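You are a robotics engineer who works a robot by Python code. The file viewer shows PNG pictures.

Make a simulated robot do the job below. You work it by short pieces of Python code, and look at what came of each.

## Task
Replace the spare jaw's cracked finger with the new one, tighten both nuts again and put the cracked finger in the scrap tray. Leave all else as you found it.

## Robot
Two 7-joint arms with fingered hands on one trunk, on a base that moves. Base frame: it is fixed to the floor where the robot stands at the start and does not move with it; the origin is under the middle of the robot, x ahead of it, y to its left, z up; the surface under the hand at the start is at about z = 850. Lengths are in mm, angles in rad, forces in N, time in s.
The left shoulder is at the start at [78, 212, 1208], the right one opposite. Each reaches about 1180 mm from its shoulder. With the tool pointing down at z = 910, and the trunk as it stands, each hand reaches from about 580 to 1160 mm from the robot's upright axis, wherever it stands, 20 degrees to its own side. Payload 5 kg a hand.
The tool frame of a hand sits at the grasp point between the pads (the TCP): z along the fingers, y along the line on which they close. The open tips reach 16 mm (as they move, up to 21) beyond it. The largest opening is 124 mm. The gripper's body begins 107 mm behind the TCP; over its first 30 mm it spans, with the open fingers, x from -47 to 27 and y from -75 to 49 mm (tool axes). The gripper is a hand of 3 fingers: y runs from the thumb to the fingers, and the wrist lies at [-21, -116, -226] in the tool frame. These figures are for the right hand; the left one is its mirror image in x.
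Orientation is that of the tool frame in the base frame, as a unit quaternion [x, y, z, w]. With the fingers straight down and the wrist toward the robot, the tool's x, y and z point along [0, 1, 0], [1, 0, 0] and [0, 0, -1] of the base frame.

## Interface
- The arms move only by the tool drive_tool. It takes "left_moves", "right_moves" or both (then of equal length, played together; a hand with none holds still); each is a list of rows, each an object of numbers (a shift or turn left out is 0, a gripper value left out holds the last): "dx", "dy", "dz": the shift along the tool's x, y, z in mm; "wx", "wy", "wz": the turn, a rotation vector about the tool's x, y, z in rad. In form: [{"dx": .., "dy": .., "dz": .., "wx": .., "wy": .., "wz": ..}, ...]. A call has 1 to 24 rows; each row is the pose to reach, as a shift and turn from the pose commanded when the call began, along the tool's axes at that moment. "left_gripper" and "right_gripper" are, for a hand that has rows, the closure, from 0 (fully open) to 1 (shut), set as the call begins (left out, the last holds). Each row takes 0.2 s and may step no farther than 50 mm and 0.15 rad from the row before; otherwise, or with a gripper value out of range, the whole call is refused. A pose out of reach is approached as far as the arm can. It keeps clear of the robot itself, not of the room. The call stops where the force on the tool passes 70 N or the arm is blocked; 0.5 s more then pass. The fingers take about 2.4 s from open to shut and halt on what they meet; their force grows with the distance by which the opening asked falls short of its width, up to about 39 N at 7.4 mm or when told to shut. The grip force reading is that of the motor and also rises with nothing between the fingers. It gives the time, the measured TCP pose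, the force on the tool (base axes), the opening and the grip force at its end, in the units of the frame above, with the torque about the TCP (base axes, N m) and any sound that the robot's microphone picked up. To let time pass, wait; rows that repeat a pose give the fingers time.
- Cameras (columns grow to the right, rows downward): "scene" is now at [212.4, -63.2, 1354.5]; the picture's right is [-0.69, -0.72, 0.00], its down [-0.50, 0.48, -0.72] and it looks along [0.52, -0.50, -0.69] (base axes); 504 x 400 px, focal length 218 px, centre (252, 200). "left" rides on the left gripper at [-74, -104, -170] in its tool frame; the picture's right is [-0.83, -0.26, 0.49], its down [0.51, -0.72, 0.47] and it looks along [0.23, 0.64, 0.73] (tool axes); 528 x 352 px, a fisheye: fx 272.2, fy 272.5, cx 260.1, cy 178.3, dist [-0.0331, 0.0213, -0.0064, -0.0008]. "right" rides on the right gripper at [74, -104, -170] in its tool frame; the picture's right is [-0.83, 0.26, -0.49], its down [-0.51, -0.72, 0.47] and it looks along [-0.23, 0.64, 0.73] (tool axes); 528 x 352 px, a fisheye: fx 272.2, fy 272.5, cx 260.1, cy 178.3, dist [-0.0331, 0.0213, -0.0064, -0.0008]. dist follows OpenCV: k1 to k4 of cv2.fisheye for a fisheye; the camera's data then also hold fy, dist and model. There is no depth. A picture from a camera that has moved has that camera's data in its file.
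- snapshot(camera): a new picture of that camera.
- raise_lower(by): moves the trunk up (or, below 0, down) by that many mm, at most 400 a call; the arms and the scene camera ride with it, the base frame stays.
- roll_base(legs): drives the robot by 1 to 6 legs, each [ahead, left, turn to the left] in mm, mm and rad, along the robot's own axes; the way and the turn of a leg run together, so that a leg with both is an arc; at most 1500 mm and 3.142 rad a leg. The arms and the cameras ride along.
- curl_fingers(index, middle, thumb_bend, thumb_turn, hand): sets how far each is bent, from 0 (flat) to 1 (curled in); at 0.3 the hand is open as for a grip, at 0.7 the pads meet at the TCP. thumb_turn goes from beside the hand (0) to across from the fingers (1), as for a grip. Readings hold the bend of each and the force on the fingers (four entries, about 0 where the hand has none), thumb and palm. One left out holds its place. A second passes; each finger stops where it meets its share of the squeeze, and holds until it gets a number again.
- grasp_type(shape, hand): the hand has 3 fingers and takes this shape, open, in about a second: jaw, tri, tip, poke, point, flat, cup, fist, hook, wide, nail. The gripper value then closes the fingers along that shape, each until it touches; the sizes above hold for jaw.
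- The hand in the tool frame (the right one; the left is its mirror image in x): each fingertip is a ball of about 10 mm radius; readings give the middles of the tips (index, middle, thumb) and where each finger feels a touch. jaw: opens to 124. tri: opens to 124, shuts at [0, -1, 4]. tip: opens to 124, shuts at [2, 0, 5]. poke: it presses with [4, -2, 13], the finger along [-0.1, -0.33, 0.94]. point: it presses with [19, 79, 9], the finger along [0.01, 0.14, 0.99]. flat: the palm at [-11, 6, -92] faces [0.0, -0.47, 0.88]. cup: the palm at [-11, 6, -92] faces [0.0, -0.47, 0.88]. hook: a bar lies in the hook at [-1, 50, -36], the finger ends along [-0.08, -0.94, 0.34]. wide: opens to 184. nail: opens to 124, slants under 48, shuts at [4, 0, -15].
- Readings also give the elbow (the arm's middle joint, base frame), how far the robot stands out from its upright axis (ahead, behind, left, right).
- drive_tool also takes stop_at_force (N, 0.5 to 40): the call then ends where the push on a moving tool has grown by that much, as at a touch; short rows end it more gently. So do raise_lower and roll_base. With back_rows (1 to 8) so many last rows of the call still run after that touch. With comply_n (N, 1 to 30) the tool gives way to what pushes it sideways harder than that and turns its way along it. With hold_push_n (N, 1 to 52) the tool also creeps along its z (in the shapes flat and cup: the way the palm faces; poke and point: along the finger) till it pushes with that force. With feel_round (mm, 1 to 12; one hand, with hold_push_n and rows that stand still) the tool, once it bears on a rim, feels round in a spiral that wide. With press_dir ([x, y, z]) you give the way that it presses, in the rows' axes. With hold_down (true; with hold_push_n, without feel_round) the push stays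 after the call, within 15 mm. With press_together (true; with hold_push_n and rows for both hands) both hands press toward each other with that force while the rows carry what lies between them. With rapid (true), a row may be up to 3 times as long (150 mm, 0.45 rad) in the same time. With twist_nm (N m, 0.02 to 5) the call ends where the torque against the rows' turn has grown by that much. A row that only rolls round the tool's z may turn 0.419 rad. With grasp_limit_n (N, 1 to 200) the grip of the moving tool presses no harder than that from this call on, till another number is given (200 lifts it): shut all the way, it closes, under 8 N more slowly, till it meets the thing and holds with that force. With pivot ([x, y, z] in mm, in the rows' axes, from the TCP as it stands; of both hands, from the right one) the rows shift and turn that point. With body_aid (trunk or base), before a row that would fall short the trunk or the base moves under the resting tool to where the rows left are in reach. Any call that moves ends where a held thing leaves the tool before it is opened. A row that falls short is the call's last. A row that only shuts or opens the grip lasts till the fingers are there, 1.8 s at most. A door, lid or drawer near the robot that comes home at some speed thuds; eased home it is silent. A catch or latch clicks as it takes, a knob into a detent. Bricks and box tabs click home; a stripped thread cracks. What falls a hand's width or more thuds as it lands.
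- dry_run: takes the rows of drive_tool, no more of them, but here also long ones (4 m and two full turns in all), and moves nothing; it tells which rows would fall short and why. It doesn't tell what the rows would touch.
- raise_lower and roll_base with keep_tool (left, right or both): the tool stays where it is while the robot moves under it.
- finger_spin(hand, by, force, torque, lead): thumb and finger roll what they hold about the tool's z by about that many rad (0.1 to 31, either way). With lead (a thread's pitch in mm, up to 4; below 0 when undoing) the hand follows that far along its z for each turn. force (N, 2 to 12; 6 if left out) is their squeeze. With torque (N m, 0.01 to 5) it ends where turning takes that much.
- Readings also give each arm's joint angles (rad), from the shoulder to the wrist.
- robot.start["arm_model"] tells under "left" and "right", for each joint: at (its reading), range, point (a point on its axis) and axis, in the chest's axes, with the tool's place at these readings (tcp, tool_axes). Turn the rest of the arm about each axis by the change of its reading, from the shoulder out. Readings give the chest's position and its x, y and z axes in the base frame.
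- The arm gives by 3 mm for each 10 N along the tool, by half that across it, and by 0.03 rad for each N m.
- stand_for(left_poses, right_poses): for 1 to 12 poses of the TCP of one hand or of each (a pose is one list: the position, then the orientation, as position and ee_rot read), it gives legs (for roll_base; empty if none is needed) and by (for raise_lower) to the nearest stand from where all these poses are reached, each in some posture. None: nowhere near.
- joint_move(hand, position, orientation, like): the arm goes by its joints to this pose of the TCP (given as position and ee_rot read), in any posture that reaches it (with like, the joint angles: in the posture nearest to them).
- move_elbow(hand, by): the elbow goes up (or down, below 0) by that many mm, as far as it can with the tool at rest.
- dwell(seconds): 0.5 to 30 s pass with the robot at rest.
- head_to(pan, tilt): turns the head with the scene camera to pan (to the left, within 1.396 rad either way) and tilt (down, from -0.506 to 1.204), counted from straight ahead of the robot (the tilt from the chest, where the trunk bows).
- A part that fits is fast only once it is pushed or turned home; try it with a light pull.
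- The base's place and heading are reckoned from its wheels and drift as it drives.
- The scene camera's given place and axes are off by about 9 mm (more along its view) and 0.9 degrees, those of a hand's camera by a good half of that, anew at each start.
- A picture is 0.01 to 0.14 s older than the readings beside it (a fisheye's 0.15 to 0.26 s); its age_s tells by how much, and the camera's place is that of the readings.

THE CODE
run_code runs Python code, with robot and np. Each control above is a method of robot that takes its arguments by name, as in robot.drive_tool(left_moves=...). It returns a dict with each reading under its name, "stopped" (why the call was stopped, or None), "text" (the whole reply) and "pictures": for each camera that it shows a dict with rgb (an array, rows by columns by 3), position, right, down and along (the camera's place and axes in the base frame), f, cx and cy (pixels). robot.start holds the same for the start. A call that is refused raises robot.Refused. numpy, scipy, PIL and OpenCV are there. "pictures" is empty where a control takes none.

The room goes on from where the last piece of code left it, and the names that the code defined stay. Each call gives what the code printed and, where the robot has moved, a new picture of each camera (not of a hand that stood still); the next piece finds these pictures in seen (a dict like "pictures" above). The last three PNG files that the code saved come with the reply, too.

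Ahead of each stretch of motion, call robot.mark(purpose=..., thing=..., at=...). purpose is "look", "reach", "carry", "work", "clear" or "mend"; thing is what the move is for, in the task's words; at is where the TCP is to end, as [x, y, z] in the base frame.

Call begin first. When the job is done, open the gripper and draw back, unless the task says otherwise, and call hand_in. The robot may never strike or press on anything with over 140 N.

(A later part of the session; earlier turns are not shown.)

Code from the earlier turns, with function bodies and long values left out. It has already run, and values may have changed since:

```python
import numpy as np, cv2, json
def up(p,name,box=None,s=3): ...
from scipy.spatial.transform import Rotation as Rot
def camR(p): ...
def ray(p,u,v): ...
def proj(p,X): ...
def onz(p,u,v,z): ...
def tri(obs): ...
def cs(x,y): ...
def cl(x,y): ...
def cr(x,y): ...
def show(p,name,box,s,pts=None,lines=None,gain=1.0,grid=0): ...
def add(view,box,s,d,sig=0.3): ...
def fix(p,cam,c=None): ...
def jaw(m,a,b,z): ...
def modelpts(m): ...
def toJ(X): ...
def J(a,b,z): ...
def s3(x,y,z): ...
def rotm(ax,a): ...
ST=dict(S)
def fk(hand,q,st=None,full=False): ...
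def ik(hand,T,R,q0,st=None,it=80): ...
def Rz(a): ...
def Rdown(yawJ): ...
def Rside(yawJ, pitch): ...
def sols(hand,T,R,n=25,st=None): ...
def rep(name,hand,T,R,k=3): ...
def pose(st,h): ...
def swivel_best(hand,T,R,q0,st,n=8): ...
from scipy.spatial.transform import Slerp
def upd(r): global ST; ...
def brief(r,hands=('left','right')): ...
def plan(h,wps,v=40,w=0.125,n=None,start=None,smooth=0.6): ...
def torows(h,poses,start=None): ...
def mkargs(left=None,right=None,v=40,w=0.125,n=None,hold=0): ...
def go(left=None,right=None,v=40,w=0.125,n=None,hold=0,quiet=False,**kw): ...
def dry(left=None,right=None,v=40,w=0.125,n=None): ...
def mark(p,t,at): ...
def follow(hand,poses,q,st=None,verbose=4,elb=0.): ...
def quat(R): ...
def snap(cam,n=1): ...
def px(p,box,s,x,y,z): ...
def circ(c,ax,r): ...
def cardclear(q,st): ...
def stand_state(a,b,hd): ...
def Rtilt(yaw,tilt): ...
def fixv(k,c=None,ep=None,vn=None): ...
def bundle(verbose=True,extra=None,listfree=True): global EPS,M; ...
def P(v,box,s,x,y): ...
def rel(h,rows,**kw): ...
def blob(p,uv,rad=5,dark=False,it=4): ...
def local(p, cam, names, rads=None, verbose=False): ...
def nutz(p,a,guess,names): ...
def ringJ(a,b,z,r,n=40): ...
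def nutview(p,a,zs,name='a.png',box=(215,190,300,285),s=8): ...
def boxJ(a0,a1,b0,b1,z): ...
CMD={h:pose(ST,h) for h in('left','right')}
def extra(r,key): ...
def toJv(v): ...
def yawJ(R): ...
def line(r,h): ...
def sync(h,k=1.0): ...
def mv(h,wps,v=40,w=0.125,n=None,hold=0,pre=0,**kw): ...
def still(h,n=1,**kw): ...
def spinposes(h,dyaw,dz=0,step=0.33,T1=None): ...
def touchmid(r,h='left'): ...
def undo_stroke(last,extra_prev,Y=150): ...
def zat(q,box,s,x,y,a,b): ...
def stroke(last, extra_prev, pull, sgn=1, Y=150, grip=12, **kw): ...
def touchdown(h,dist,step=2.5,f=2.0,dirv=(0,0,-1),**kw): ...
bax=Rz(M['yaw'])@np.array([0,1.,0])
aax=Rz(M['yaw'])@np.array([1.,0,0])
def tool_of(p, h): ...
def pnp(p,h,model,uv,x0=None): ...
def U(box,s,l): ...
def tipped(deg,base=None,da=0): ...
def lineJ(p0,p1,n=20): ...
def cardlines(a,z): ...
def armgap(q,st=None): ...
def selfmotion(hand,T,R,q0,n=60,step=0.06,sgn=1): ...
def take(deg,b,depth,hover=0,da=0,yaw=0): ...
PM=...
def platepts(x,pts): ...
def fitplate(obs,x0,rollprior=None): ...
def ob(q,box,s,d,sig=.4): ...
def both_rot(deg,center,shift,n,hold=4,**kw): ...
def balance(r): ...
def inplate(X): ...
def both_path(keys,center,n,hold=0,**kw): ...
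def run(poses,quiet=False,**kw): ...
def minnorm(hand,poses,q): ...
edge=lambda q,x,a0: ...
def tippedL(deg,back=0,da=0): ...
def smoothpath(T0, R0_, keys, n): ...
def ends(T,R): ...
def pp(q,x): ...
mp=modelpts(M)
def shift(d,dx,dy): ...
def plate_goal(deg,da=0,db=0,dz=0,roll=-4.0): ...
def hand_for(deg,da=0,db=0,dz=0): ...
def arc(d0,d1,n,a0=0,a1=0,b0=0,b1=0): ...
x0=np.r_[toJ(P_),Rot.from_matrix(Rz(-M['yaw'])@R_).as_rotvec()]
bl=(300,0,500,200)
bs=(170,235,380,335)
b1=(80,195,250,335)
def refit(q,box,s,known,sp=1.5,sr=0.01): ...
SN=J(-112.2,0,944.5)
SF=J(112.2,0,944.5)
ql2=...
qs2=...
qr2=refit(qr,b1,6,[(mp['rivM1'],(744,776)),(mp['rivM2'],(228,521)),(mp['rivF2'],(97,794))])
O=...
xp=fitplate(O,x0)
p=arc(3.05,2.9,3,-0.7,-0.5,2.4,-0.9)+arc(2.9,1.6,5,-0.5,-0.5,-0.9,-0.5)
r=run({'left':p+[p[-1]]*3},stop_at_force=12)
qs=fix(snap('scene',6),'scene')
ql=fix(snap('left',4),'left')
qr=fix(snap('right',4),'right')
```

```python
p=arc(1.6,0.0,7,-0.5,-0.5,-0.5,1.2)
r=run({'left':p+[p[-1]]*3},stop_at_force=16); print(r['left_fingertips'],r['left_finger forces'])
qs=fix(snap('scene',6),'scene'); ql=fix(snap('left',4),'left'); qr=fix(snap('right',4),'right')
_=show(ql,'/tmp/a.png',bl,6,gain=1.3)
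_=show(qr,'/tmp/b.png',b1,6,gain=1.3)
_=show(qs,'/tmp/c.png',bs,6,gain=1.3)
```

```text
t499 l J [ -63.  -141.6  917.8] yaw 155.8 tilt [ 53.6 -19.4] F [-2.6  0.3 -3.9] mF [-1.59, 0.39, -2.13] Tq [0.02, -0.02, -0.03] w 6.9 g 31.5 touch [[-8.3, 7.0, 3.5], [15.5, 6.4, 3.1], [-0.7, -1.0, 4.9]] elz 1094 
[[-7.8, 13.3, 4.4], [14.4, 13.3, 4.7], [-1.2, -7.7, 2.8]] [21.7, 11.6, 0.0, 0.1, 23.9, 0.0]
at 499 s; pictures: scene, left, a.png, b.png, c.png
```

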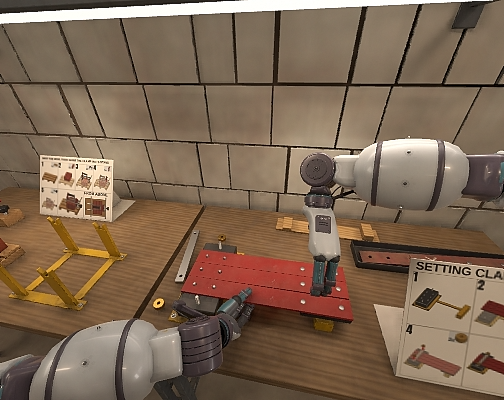

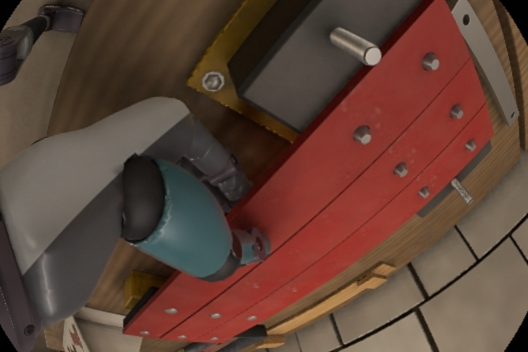

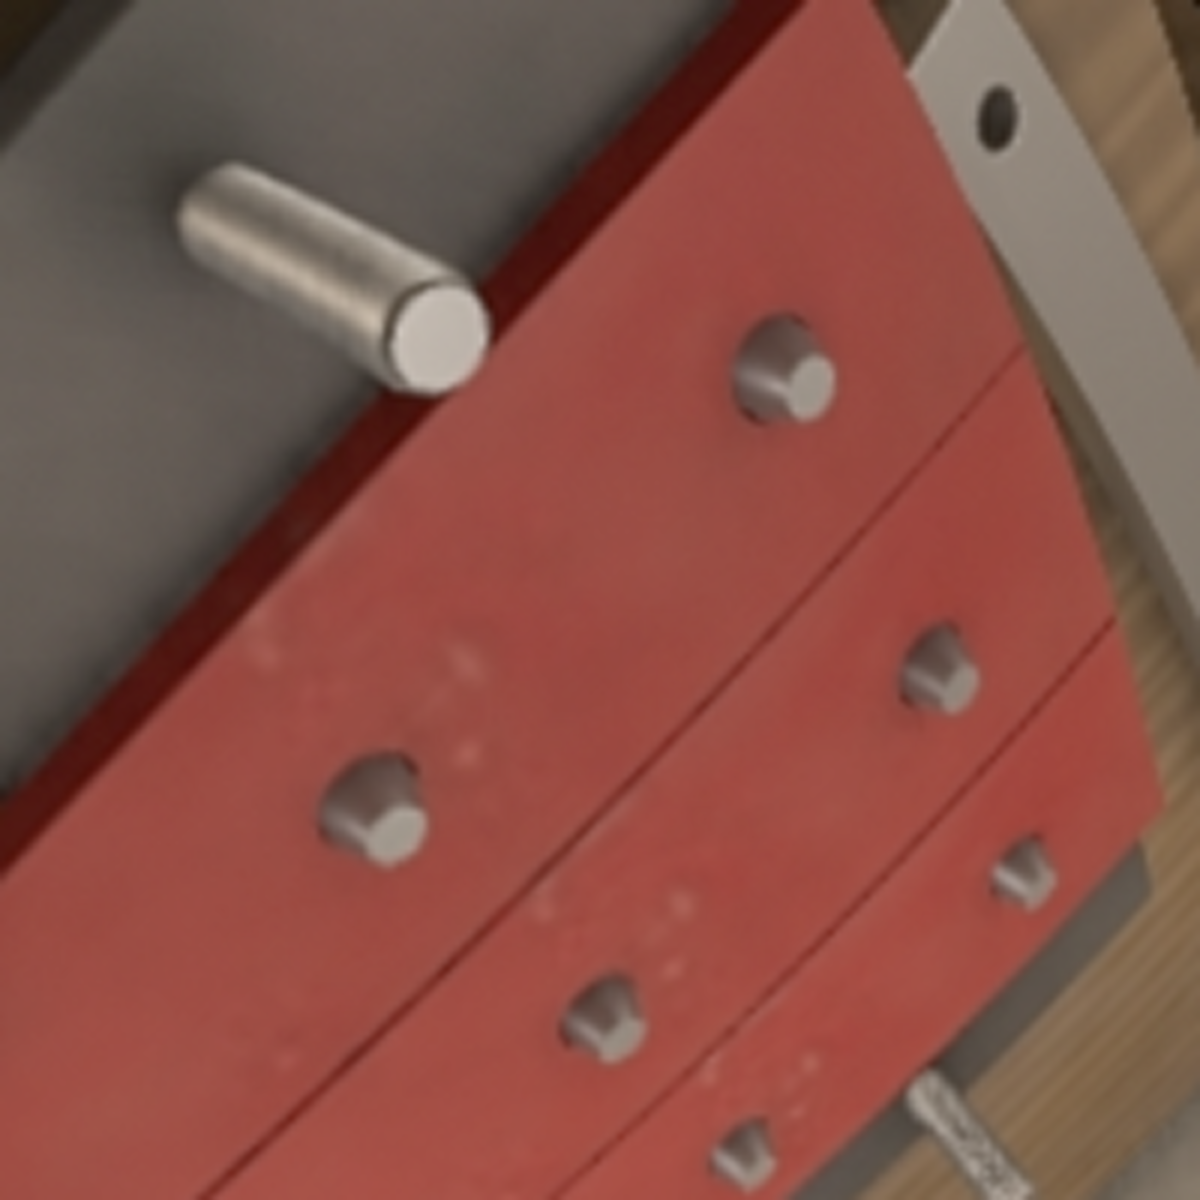

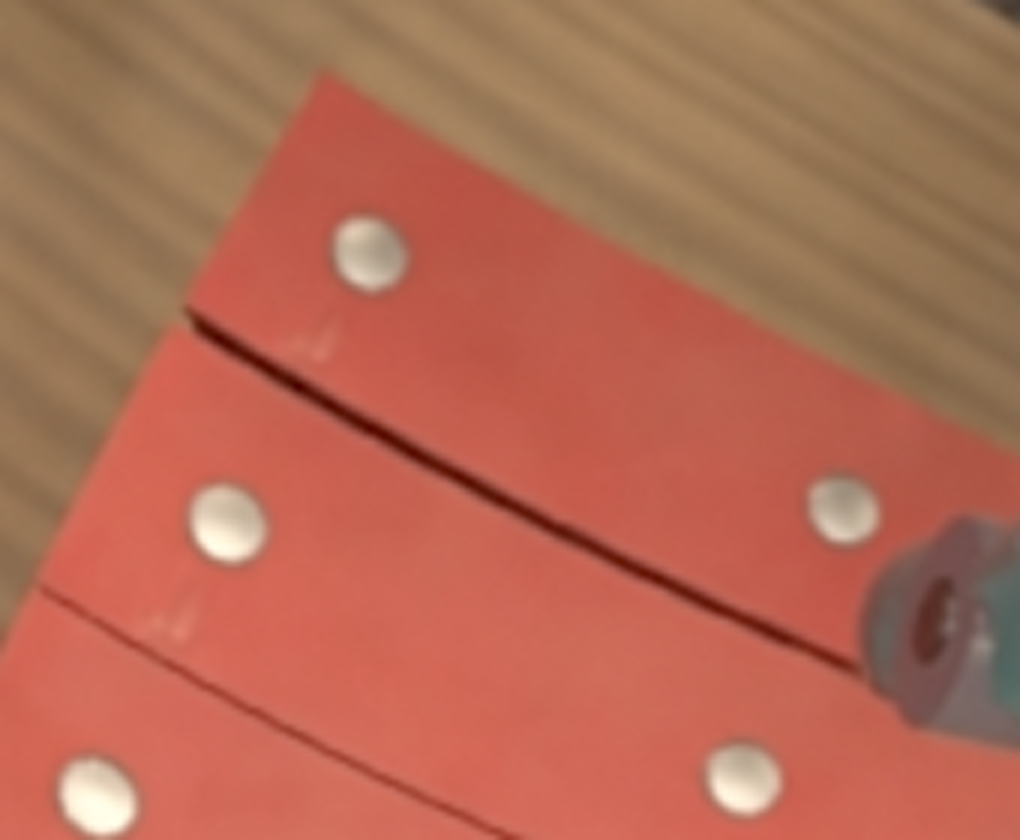

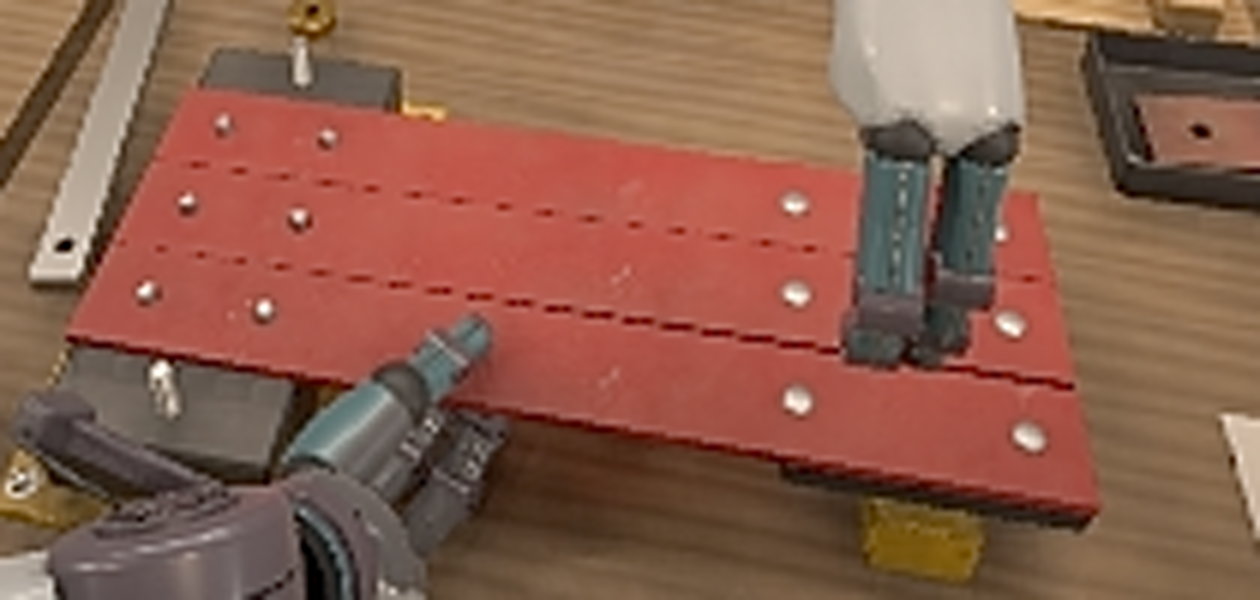

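```python
mark('work','new finger',CMD['left'][0]+aax*5)
T0,R0_=CMD['left']
p=[(T0+aax*a+[0,0,z],R0_) for a,z in[(1,-.4),(2.5,-.8),(4,-1.1),(5.2,-1.3),(6,-1.5),(6,-1.5),(6,-1.5),(6,-1.5)]]
r=run({'left':p},stop_at_force=24); print(r['left_fingertips'],r['left_finger forces'])
qr=fix(snap('right',4),'right'); _=show(qr,'/tmp/b.png',b1,6,gain=1.3)
```

```text
!! left off its aim by [-5.5  0.8  3.1]
t500 l J [ -62.5 -141.5  917.6] yaw 156.6 tilt [ 53.5 -19.4] F [-13.3   3.1   0.1] mF [-13.8, 1.74, -0.23] Tq [-0.02, 0.02, 0.01] w 7.0 g 32.1 touch [[-7.9, 6.2, 2.4], [14.9, 7.0, 3.2], [-1.1, -1.4, 3.4]] elz 1093 
[[-7.8, 13.3, 4.4], [14.4, 13.3, 4.7], [-1.2, -7.7, 2.8]] [20.9, 11.3, 0.0, 0.0, 28.3, 0.0]
at 500 s; pictures: scene, b.png
```

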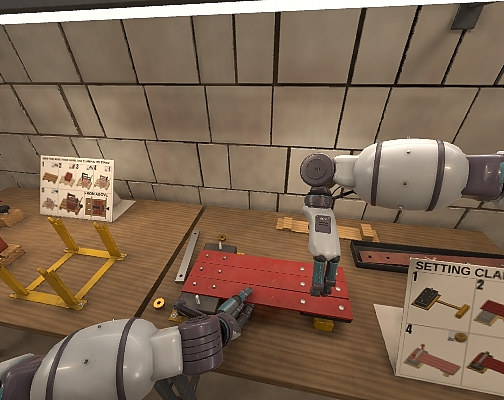

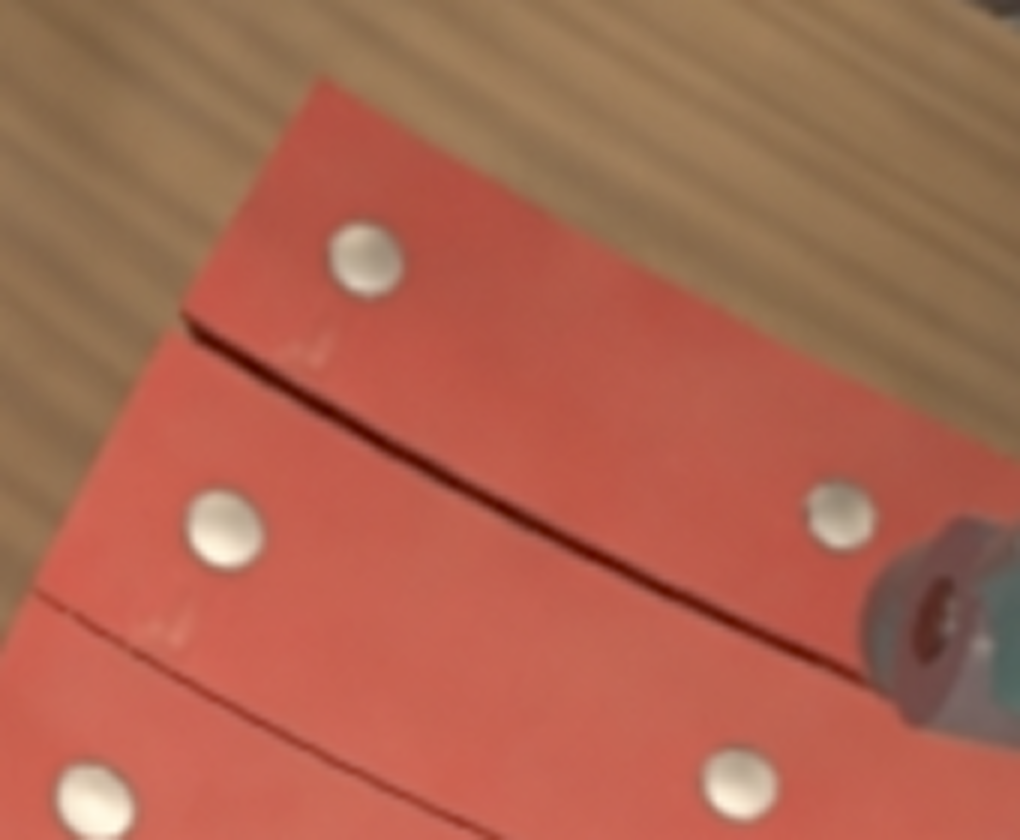

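```python
T0,R0_=CMD['left']
p=[(T0+aax*a,R0_) for a in[1,2.2,3.4,4.5,4.5,4.5,4.5]]
r=run({'left':p},stop_at_force=14); print(r['left_fingertips'],r['left_finger forces'])
qr=fix(snap('right',4),'right'); _=show(qr,'/tmp/b.png',b1,6,gain=1.3)
```

```text
!! left off its aim by [-10.5   0.2   3.1]
t502 l J [ -63.  -142.1  917.6] yaw 156.8 tilt [ 53.6 -19.3] F [-23.    3.9   1.4] mF [-21.31, 3.52, 0.81] Tq [0.02, 0.04, -0.02] w 7.0 g 32.2 touch [[-6.9, 7.9, 2.8], [15.8, 7.6, 3.2], [0.2, -1.6, 2.6]] elz 1099 
[[-6.8, 14.0, 4.1], [15.5, 13.6, 3.8], [0.4, -7.8, 1.8]] [21.0, 11.4, 0.0, 0.1, 33.2, 0.1]
at 502 s; pictures: scene, b.png
```

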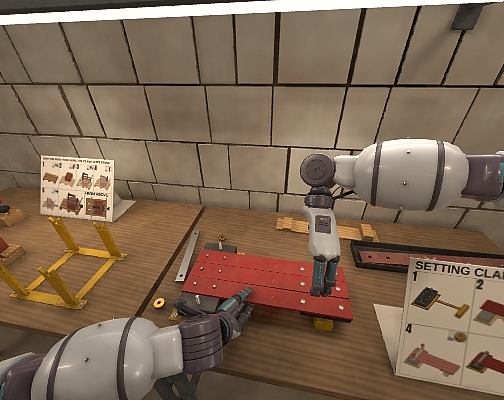

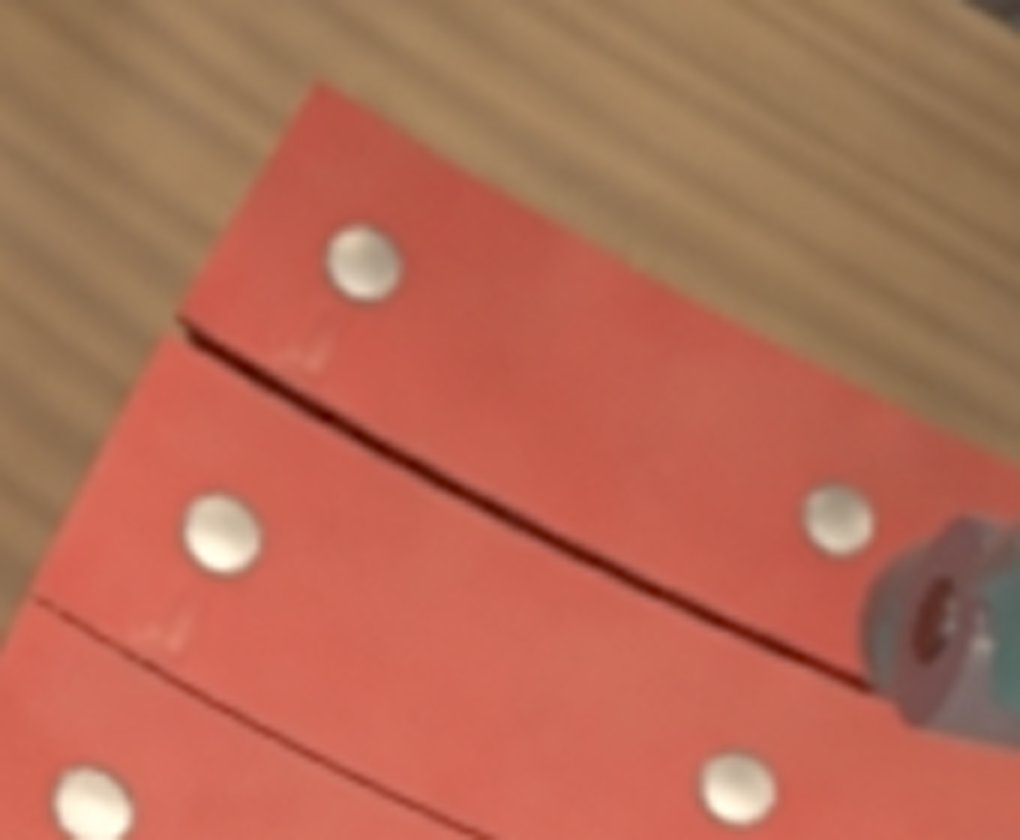

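```python
BARC=np.array([112.5,137.1]); BYAW=9.5
Tz,Rz0=tipped(0,da=-0.5); Tz=Tz+bax*1.2+[0,0,-1.0]
RB=Rdown(-90+BYAW)
sl=Slerp([0,1],Rot.from_matrix([Rz0,RB])); print(np.degrees(Rot.from_matrix(RB@Rz0.T).magnitude()))
Tout=Tz-Rz0[:,2]*56+[0,0,-3]
print(toJ(Tz),toJ(Tout))
W1=[(Tout,Rz0),(Tout+[0,0,45]-Rz0[:,2]*4,sl(0.04).as_matrix()),(J(-85,-110,1010),sl(0.2).as_matrix()),(J(10,10,1030),sl(0.62).as_matrix()),(J(95,120,985),sl(0.95).as_matrix()),(J(*BARC,925),RB)]
pa=plan('left',W1[:1],v=18,start=(Tz,Rz0))
pb=plan('left',W1[1:],v=30,w=0.135,start=W1[0]); print(len(pa),len(pb))
qq=follow('left',pa+pb,ST['left_joint angles'],verbose=2)
for (T,R),q in list(zip(pa+pb,qq))[::2]:
    t,r_,p_,a_=fk('left',q,None,True)
    print(toJ(T),'wrist',toJ(p_[5]),'cam',toJ(T+R@[-74,-104,-170]),'knuckle',toJ(T+R@[0,75,-70]))
```

```text
136.02837125874066
[ -63.  -142.3  915. ] [-115.3 -123.3  917.9]
5 22
0 True [0.96, 0.76, -1.47, 2.19, 0.16, -1.01, -2.12] mg 0.32 [-476.3  304.1 1095.6]
2 True [0.94, 0.81, -1.49, 2.25, 0.12, -1.01, -2.1] mg 0.26 [-497.1  318.  1102.1]
4 True [0.92, 0.85, -1.5, 2.29, 0.09, -1.01, -2.08] mg 0.22 [-511.3  326.5 1106.7]
6 True [0.96, 0.85, -1.46, 2.35, 0.19, -1.1, -2.05] mg 0.16 [-500.2  329.3 1117.4]
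8 True [1.04, 0.8, -1.37, 2.37, 0.42, -1.24, -1.91] mg 0.14 [-466.4  321.3 1127.8]
10 True [1.11, 0.76, -1.29, 2.32, 0.65, -1.32, -1.76] mg 0.19 [-438.1  316.3 1144. ]
12 True [1.16, 0.77, -1.23, 2.22, 0.86, -1.32, -1.64] mg 0.29 [-427.1  320.6 1162.9]
14 True [1.22, 0.77, -1.18, 2.1, 1.06, -1.32, -1.54] mg 0.41 [-416.9  323.6 1181.2]
16 True [1.26, 0.76, -1.16, 1.96, 1.25, -1.33, -1.46] mg 0.56 [-406.4  324.3 1197. ]
18 True [1.3, 0.74, -1.14, 1.78, 1.41, -1.33, -1.4] mg 0.68 [-395.9  321.2 1205.8]
20 True [1.31, 0.71, -1.13, 1.57, 1.55, -1.33, -1.37] mg 0.67 [-382.   312.4 1207.7]
22 True [1.33, 0.66, -1.12, 1.32, 1.68, -1.37, -1.35] mg 0.64 [-361.3  296.7 1208. ]
24 True [1.33, 0.59, -1.11, 1.09, 1.75, -1.38, -1.37] mg 0.62 [-339.7  274.1 1199.8]
26 True [1.31, 0.54, -1.11, 0.96, 1.77, -1.38, -1.41] mg 0.63 [-327.   256.3 1189.5]
[ -68.  -140.5  915.3] wrist [-274.5  -88.1 1054.2] cam [-191.3  -16.8 1036.5] knuckle [-140.8 -114.   848. ]
[ -96.6 -130.1  916.8] wrist [-303.2  -77.6 1055.7] cam [-220.    -6.4 1038. ] knuckle [-169.4 -103.6  849.6]
[-115.3 -123.3  917.9] wrist [-321.9  -70.9 1056.7] cam [-238.7    0.4 1039.1] knuckle [-188.1  -96.8  850.6]
[-117.5 -122.   953. ] wrist [-320.7  -75.3 1098.6] cam [-242.1   -0.6 1075.1] knuckle [-194.2 -101.7  888. ]
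[ -99.7 -115.1  989.9] wrist [-288.7  -83.5 1157. ] cam [-227.4   -0.9 1115.7] knuckle [-186.1 -114.8  934.5]
[ -75.9  -98.5 1011.9] wrist [-243.9  -77.7 1201.7] cam [-204.9    8.  1143. ] knuckle [-167.3 -120.   970.7]
[ -51.2  -67.3 1017.1] wrist [-193.7  -50.4 1227.1] cam [-179.4   32.2 1154.4] knuckle [-141.7 -109.2  992.8]
[ -26.5  -36.1 1022.3] wrist [-140.7  -16.2 1248.7] cam [-151.8   57.4 1166.4] knuckle [-110.   -95.5 1016.7]
[  -1.8   -4.9 1027.5] wrist [ -87.    25.  1265.3] cam [-122.2   84.2 1178.3] knuckle [ -72.8  -77.7 1041. ]
[  24.7   29.  1022.2] wrist [ -32.5   75.  1265.7] cam [ -89.3  115.5 1179.5] knuckle [ -29.1  -52.4 1054. ]
[  52.8   65.4 1007.3] wrist [  20.6  132.6 1250.5] cam [ -53.6  151.2 1170.1] knuckle [  19.8  -19.  1055.4]
[ 80.9 101.8 992.4] wrist [  69.1  193.9 1229.2] cam [ -17.2  189.  1159.6] knuckle [  70.8   20.1 1053.6]
[102.8 127.6 958.3] wrist [ 101.7  238.5 1187.2] cam [  10.5  217.  1127.7] knuckle [ 109.2   51.1 1026.4]
[112.5 137.1 925. ] wrist [ 114.3  254.8 1150.3] cam [  22.3  227.5 1095. ] knuckle [124.9  63.1 995. ]
at 502 s; pictures: none, as the robot has not moved
```

```python
mark('clear','new finger',Tout)
T0,R0_=CMD['left']
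r=run({'left':[(T0+(Tz-T0)*k,Rz0) for k in(.3,.7,1)]})
r=run({'left':[(Tz,Rz0)]*2+pa},left_gripper=0.78,stop_at_force=15) if False else None
r=still('left',left_gripper=0.78)
if r['left_width']>18:
    r=run({'left':pa})
    if not r['stopped'] and np.linalg.norm(r['left_ft_force'])<3:
        mark('reach','clamp bar',J(*BARC,867))
        r=run({'left':pb+[pb[-1]]*2},left_gripper=0.6); print(r['left_joint angles'],r['left_fingertips'])
```

```text
t503 l J [ -63.1 -141.2  917.2] yaw 155.0 tilt [ 53.5 -19.5] F [-1.2  2.2  0.9]  Tq [0.06, -0.02, 0.01] w 6.6 g 31.6 touch [[-6.6, 8.4, 2.5], [15.8, 8.3, 3.5], [0.2, -0.2, 2.7]] elz 1095 
t505 l J [ -60.9 -142.4  917.4] yaw 156.3 tilt [ 53.6 -19.3] F [ 0.5 -0.1 -0.1] mF [-0.49, 0.63, -1.11] Tq [-0.01, -0.0, 0.0] w 27.6 g 0.0 touch None elz 1096 
t506 l J [-114.1 -122.8  920.5] yaw 156.3 tilt [ 53.6 -19.3] F [ 0.8 -0.2  0.3]  Tq [0.03, 0.0, 0.0] w 27.6 g 0.1 touch None elz 1102 
t511 l J [111.8 138.8 929.5] yaw -80.5 tilt [0.1 0.4] F [-0.7 -0.1  0.8] mF [0.24, 0.54, 0.09] Tq [0.02, 0.01, -0.02] w 48.5 g 0.1 touch None elz 1146 
[1.192, 0.482, -0.794, 0.984, 1.517, -1.518, -1.384] [[-8.1, 33.5, 5.3], [15.7, 34.4, 5.3], [-0.6, -36.3, 4.0]]
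at 511 s; pictures: scene, left
```

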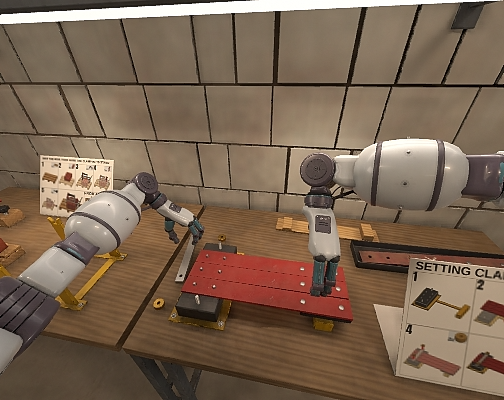

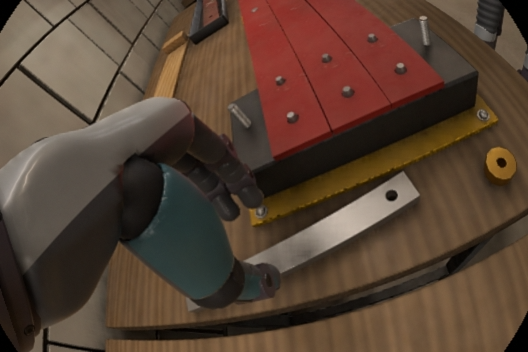

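```python
qs=fix(snap('scene',6),'scene'); ql=fix(snap('left',4),'left'); qr=fix(snap('right',4),'right')
bl=(180,0,528,320); bs=(140,220,260,330)
hb=np.array([J(1.7,118.5,865),J(223.4,155.8,865),J(-110,138,873),J(214.2,30.2,873),SN,SF])
_=show(ql,'/tmp/a.png',bl,4,pts=np.r_[proj(ql,hb),proj(ql,np.array(list(mp.values())))],gain=1.3)
_=show(qs,'/tmp/c.png',bs,9,pts=proj(qs,hb),gain=1.3)
_=show(qr,'/tmp/b.png',b1,6,pts=proj(qr,np.array(list(mp.values()))),gain=1.3)
print(toJ(CMD['left'][0]),toJ(pose(ST,'left')[0]), toJ(ql['position']-pose(ST,'left')[1]@np.array([-74,-104,-170])))
```

```text
[112.5 137.1 925. ] [111.8 138.8 929.5] [112.8 135.3 927. ]
at 511 s; pictures: a.png, c.png, b.png
```

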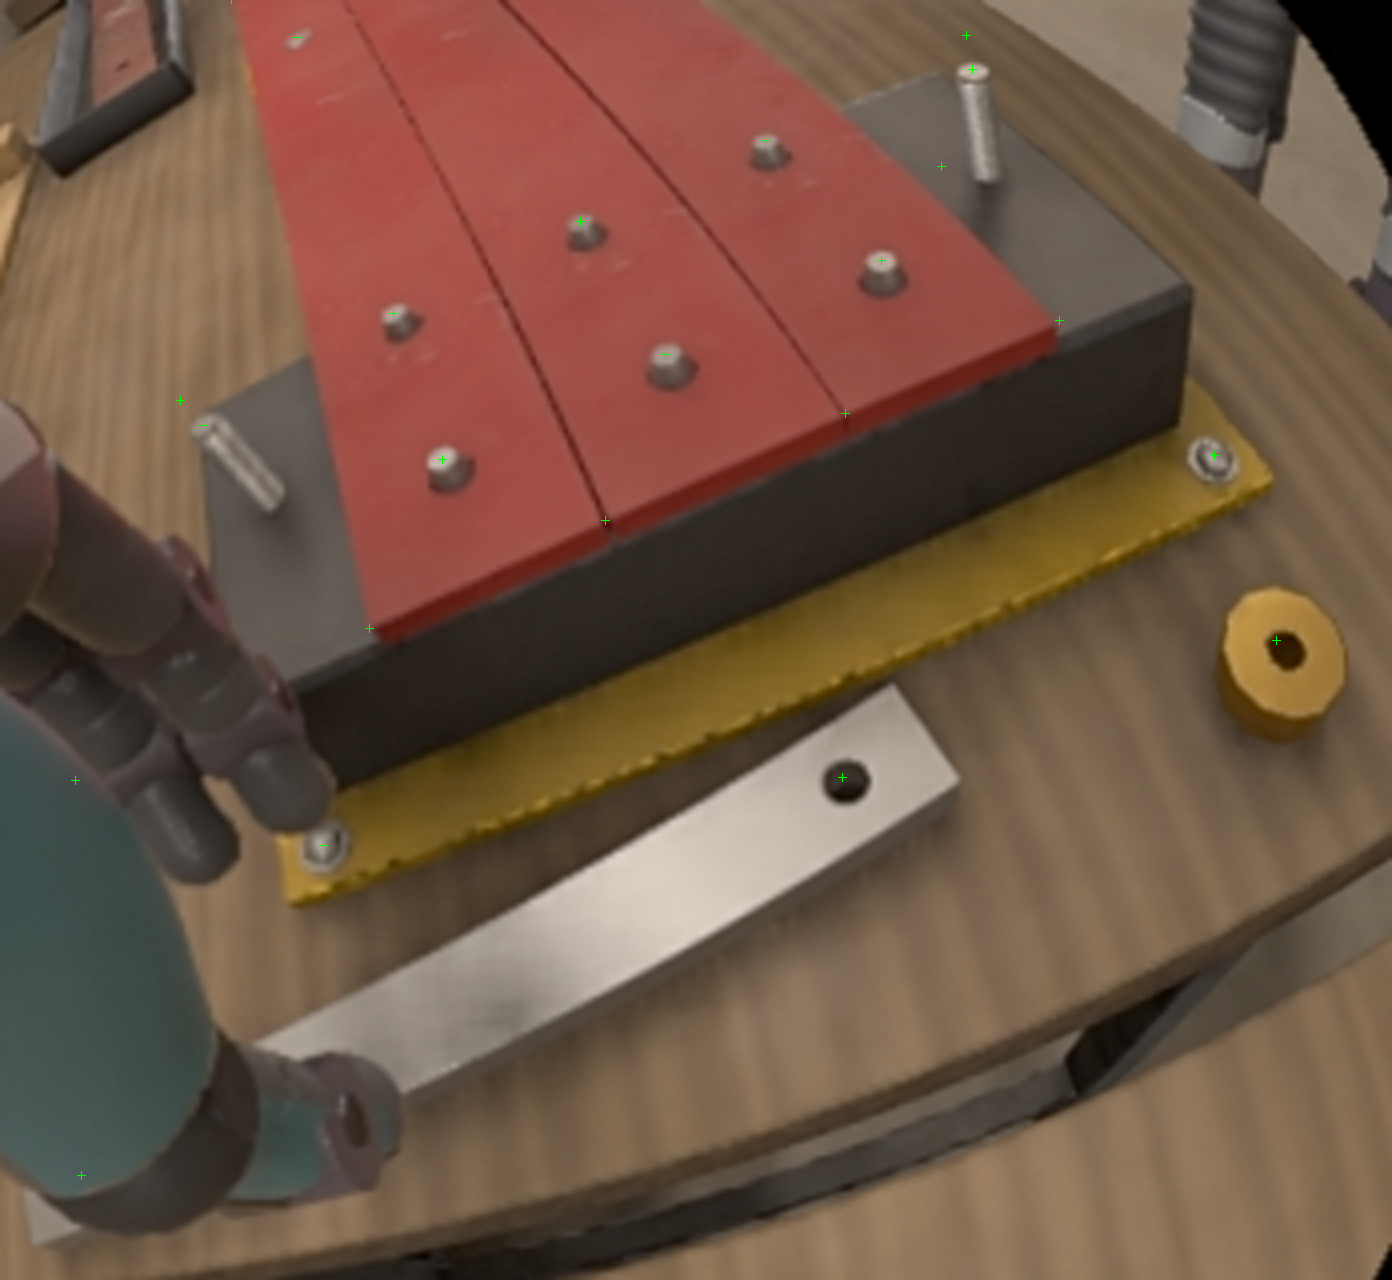

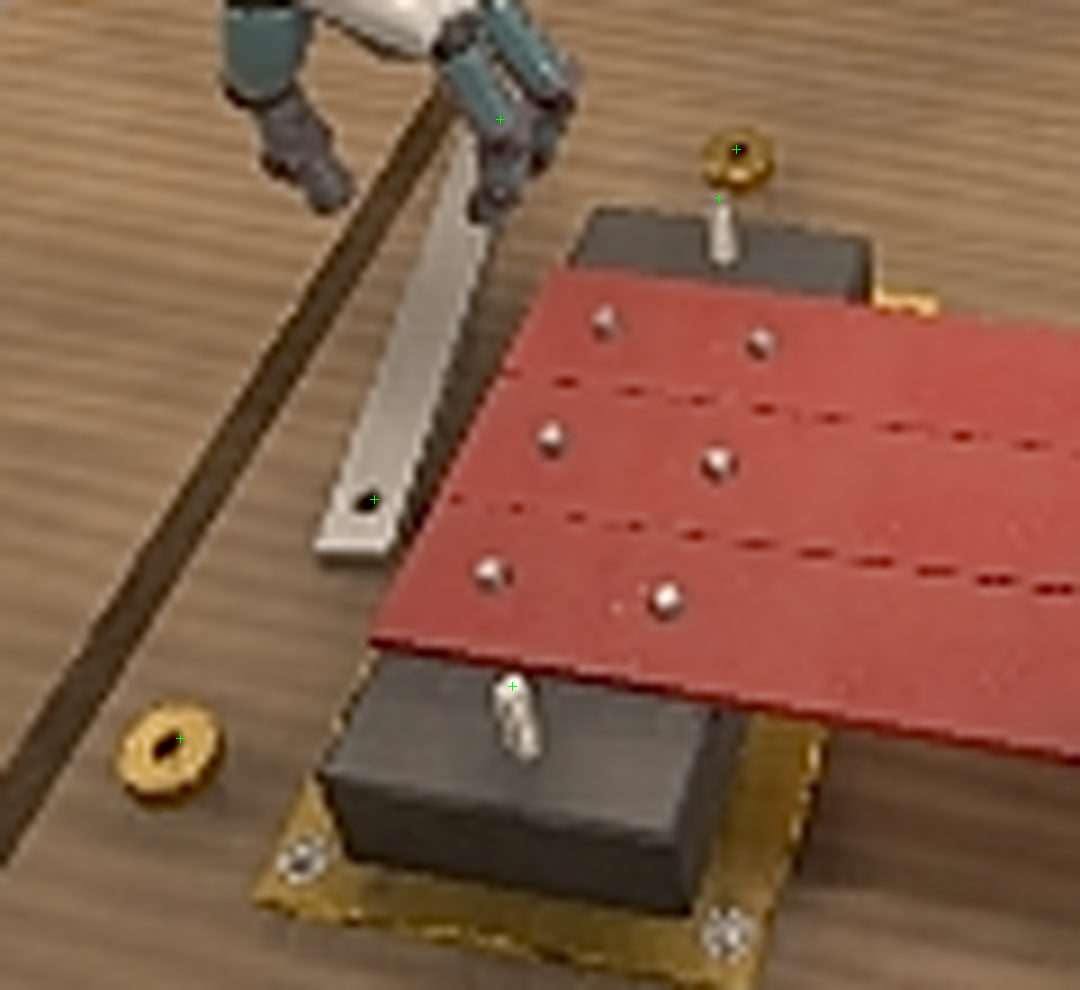

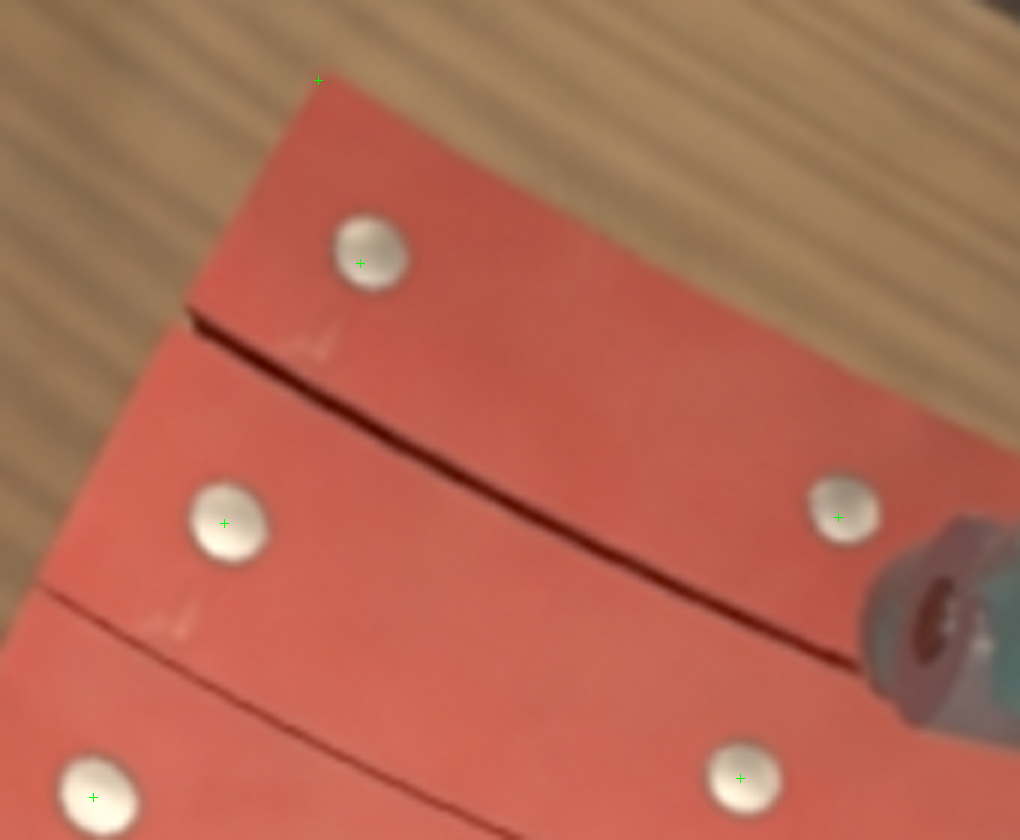

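```python
h1=px(ql,bl,4,846,781,865); c1=px(ql,bl,4,893,686,865); c2=px(ql,bl,4,958,778,865); c3=px(ql,bl,4,35,1243,865); e1=px(ql,bl,4,255,1045,865); e2=px(ql,bl,4,403,1092,865)
print(h1,c1,c2,c3,e1,e2,'nut',px(ql,bl,4,1286,650,873))
u=(c3-c2)[:2]; print('len',np.linalg.norm(u),np.degrees(np.arctan2(u[1],u[0])),np.degrees(np.arctan2(*(e1-c1)[1::-1])),np.degrees(np.arctan2(*(e2-c2)[1::-1])))
u=np.array([np.cos(np.radians(9.5)),np.sin(np.radians(9.5))]); cen=h1[:2]+112.2*u; print('centre',cen)
```

```text
[  1.3 119.8 865. ] [-18.7 102.2 865. ] [-23.3 130.4 865. ] [242.8 173.5 865. ] [161.6 131.4 865. ] [122.5 154.6 865. ] nut [-110.9  141.2  873. ]
len 269.59148032390476 9.217480868589899 9.215568280572096 9.449051327284948
centre [112.  138.3]
at 511 s; pictures: none, as the robot has not moved
```

```python
CMD['left']=(J(112.0,138.2,928.8),CMD['left'][1])
mark('reach','clamp bar',J(112,138.2,866.5))
r=mv('left',[(J(112,138.0,873),None)],v=18)
r=touchdown('left',10,step=2.0,f=2.5)
print(toJ(CMD['left'][0]))
if r['stopped']:
    r=still('left',3,left_gripper=1.0,grasp_limit_n=38); print(r['left_fingertips'],r['left_finger forces'],touchmid(r))
```

```text
t513 l J [113.5 137.8 873.3] yaw -80.5 tilt [0.2 0.4] F [ 0.2 -0.5 -0.5]  Tq [0.02, -0.02, 0.0] w 48.5 g 0.1 touch None elz 1130 
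t514 l J [113.7 138.5 867.3] yaw -80.5 tilt [0.1 0.4] F [0.9 0.7 0. ]  Tq [-0.05, 0.03, 0.12] w 49.1 g 0.1 touch [[-14.4, 36.0, 15.8], [9.3, 74.2, -40.6], -] elz 1127 STOP stopped in row 5 (left hand): the force on the tool changed by as much as was asked; the commanded pose now lies on the row's line, as far along as the tool got
   | stopped in row 5 (left hand): the force on the tool changed by as much as was asked; the commanded pose now lies on the row's line, as far along as the tool got
[112.  138.  867.3]
t516 l J [113.5 137.5 866.2] yaw -80.7 tilt [0.  0.4] F [-2.9 -1.1 -0.1] mF [-0.44, -0.44, 0.36] Tq [0.04, 0.03, -0.13] w 21.3 g 38.2 touch [[-5.0, 15.0, 5.5], [16.7, 13.7, 4.6], [0.6, -14.7, 2.5]] elz 1129 
[[-5.3, 20.8, 4.7], [17.2, 21.1, 4.9], [0.7, -23.4, 3.8]] [24.0, 12.3, 0.0, 0.1, 36.1, 0.0] [111.3 137.  862.2]
at 516 s; pictures: scene, left
```

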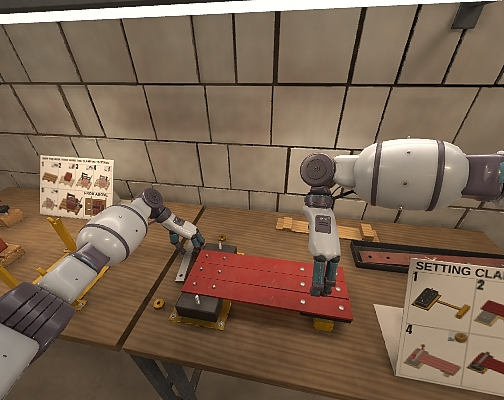

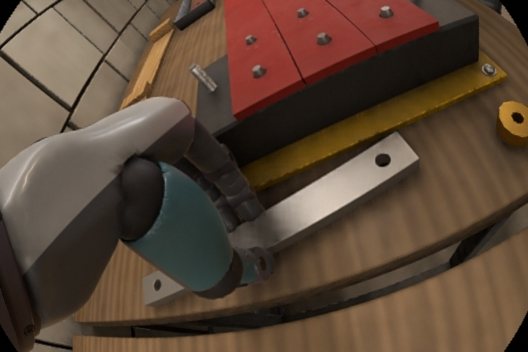

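```python
Lb0=snap('left',3)
mark('carry','clamp bar',J(0,0,936))
T0,R0_=CMD['left']
r=run({'left':[(T0+[0,0,z]+bax*z*0.15,R0_) for z in(2,6,12,17,20,20,20)]}); print(r['left_fingertips'],r['left_finger forces'])
Lb1=snap('left',3)
def blob(p,uv,rad=9,dark=True):
    u,v=np.round(uv).astype(int); g=p['rgb'][v-rad:v+rad+1,u-rad:u+rad+1].astype(float).mean(2)
    yy,xx=np.mgrid[-rad:rad+1,-rad:rad+1]; m=(xx**2+yy**2<=rad**2)
    ring=m&(xx**2+yy**2>(rad-1.5)**2); bg=np.median(g[ring]); lo=np.percentile(g[m],8)
    w=np.clip((bg-g)/(0.6*(bg-lo)),0,1)*m; w[w<.3]=0
    return np.array([u+(w*xx).sum()/w.sum(),v+(w*yy).sum()/w.sum()])
for L in(Lb0,Lb1): print(np.round(blob(L,(382,160),11),2).tolist(),np.round(blob(L,(157,285),7),2).tolist())
```

```text
t518 l J [113.6 140.5 886.6] yaw -80.6 tilt [0.3 0.2] F [-0.4  0.5 -8.5] mF [-0.03, -0.05, -8.54] Tq [0.01, 0.0, 0.02] w 21.2 g 38.0 touch [[-5.5, 14.7, 5.0], [15.1, 14.3, 4.9], [0.8, -16.3, 2.6]] elz 1134 
[[-4.2, 20.9, 4.9], [15.6, 20.3, 4.0], [0.7, -23.4, 3.8]] [23.3, 12.8, 0.0, 0.0, 36.3, 0.1]
[382.36, 159.54] [157.22, 284.65]
[379.03, 155.35] [158.07, 288.94]
at 518 s; pictures: scene, left
```

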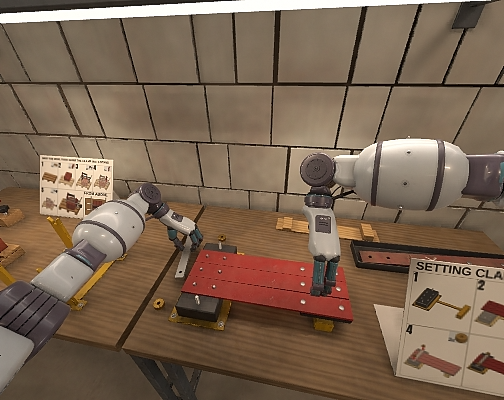

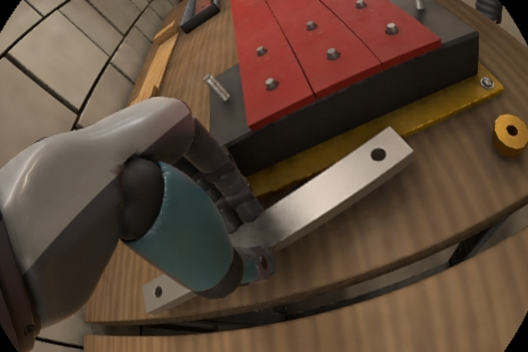

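```python
def holes_tool(L,uvN,uvF,st=None,zt=1.4):
    q=fix(L,'left'); # camera in the tool frame
    Rc=camR(L); 
    return q
Tl,Rl=pose(ST,'left'); q=fix(Lb1,'left')
ztop=Tl[2]-1.4
hN=onz(q,379.03,155.35,ztop); hF=onz(q,158.07,288.94,ztop)
print(toJ(hN),toJ(hF),np.linalg.norm(hN-hF),'tool',Rl.T@(hN-Tl),Rl.T@(hF-Tl))
q0=fix(Lb0,'left'); a0=onz(q0,382.36,159.54,865); a1=onz(q0,157.22,284.65,865); print(toJ(a0),toJ(a1),np.linalg.norm(a0-a1))
d=toJv(hF-hN); byaw=np.degrees(np.arctan2(d[1],d[0])); cen=(hN+hF)/2; print(byaw,toJ(cen),toJ(CMD['left'][0]))
Q=Rz(-np.radians(byaw))
Rg=Q@CMD['left'][1]; Tg=J(0,0,0)+Q@(CMD['left'][0]-cen); Tg[2]=971
print(toJ(Tg),yawJ(Rg))
T0=CMD['left'][0]
p=plan('left',[(T0+[0,0,55],None),(J(100,120,976),None),(J(30,35,980),Rg),(Tg,Rg)],v=22,w=0.05,start=CMD['left']); print(len(p))
r=run({'left':p+[p[-1]]*2}); print(r['left_fingertips'],r['left_finger forces'])
Lb2=snap('left',4); qs=fix(snap('scene',6),'scene')
print(np.round(blob(Lb2,(379,155),11),2).tolist(),np.round(blob(Lb2,(158,289),7),2).tolist())
```

```text
[  4.5 118.8 885.2] [222.5 165.5 885.2] 223.04409542516407 tool [-111.2    3.5    0.7] [111.6  -6.9   2.1]
[  2.6 120.3 865. ] [223.2 157.8 865. ] 223.8052010754211
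12.098789092702354 [113.5 142.2 885.2] [112.  141.  887.3]
[ -1.7  -0.8 971. ] -92.59878909270236
14
t522 l J [  1.1  -0.5 968.4] yaw -92.5 tilt [0.3 0.3] F [ 0.2  0.6 -8.3] mF [-0.16, 0.14, -8.4] Tq [-0.03, -0.0, -0.04] w 20.9 g 38.1 touch [[-3.9, 14.2, 5.3], [15.3, 14.7, 4.5], [2.8, -15.9, 3.2]] elz 1105 
[[-4.2, 20.9, 4.9], [15.0, 21.1, 4.9], [2.8, -23.1, 3.1]] [23.0, 13.3, 0.1, 0.1, 36.5, 0.0]
[380.1, 158.45] [156.36, 285.38]
at 522 s; pictures: scene, left
```

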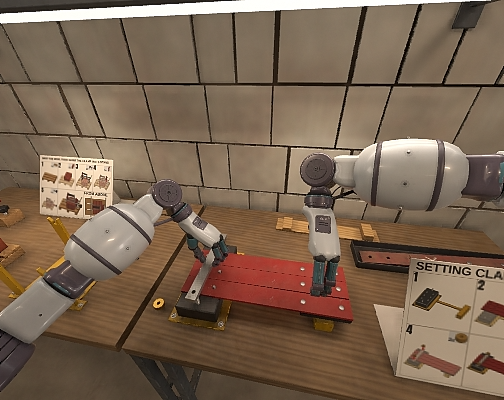

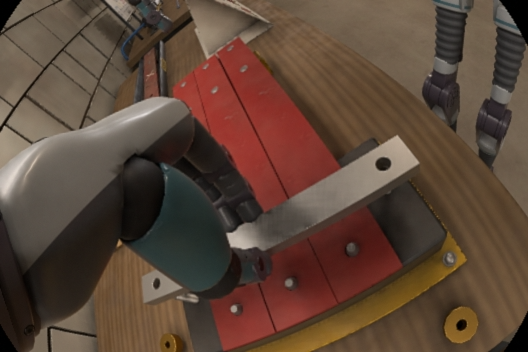

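```python
ql=fix(Lb2,'left'); qr=fix(snap('right',4),'right')
bl=(120,120,490,352); bs=(160,225,260,325); b3=(330,270,528,352)
pts=np.r_[[SN,SF],np.array(list(mp.values()))]
_=show(ql,'/tmp/a.png',bl,4,pts=proj(ql,pts),gain=1.3)
_=show(qs,'/tmp/c.png',bs,10,pts=proj(qs,[SN,SF]),gain=1.3)
_=show(qr,'/tmp/b.png',b3,6,pts=proj(qr,[SN,SF]),gain=1.3)
```

```text
at 522 s; pictures: a.png, c.png, b.png
```

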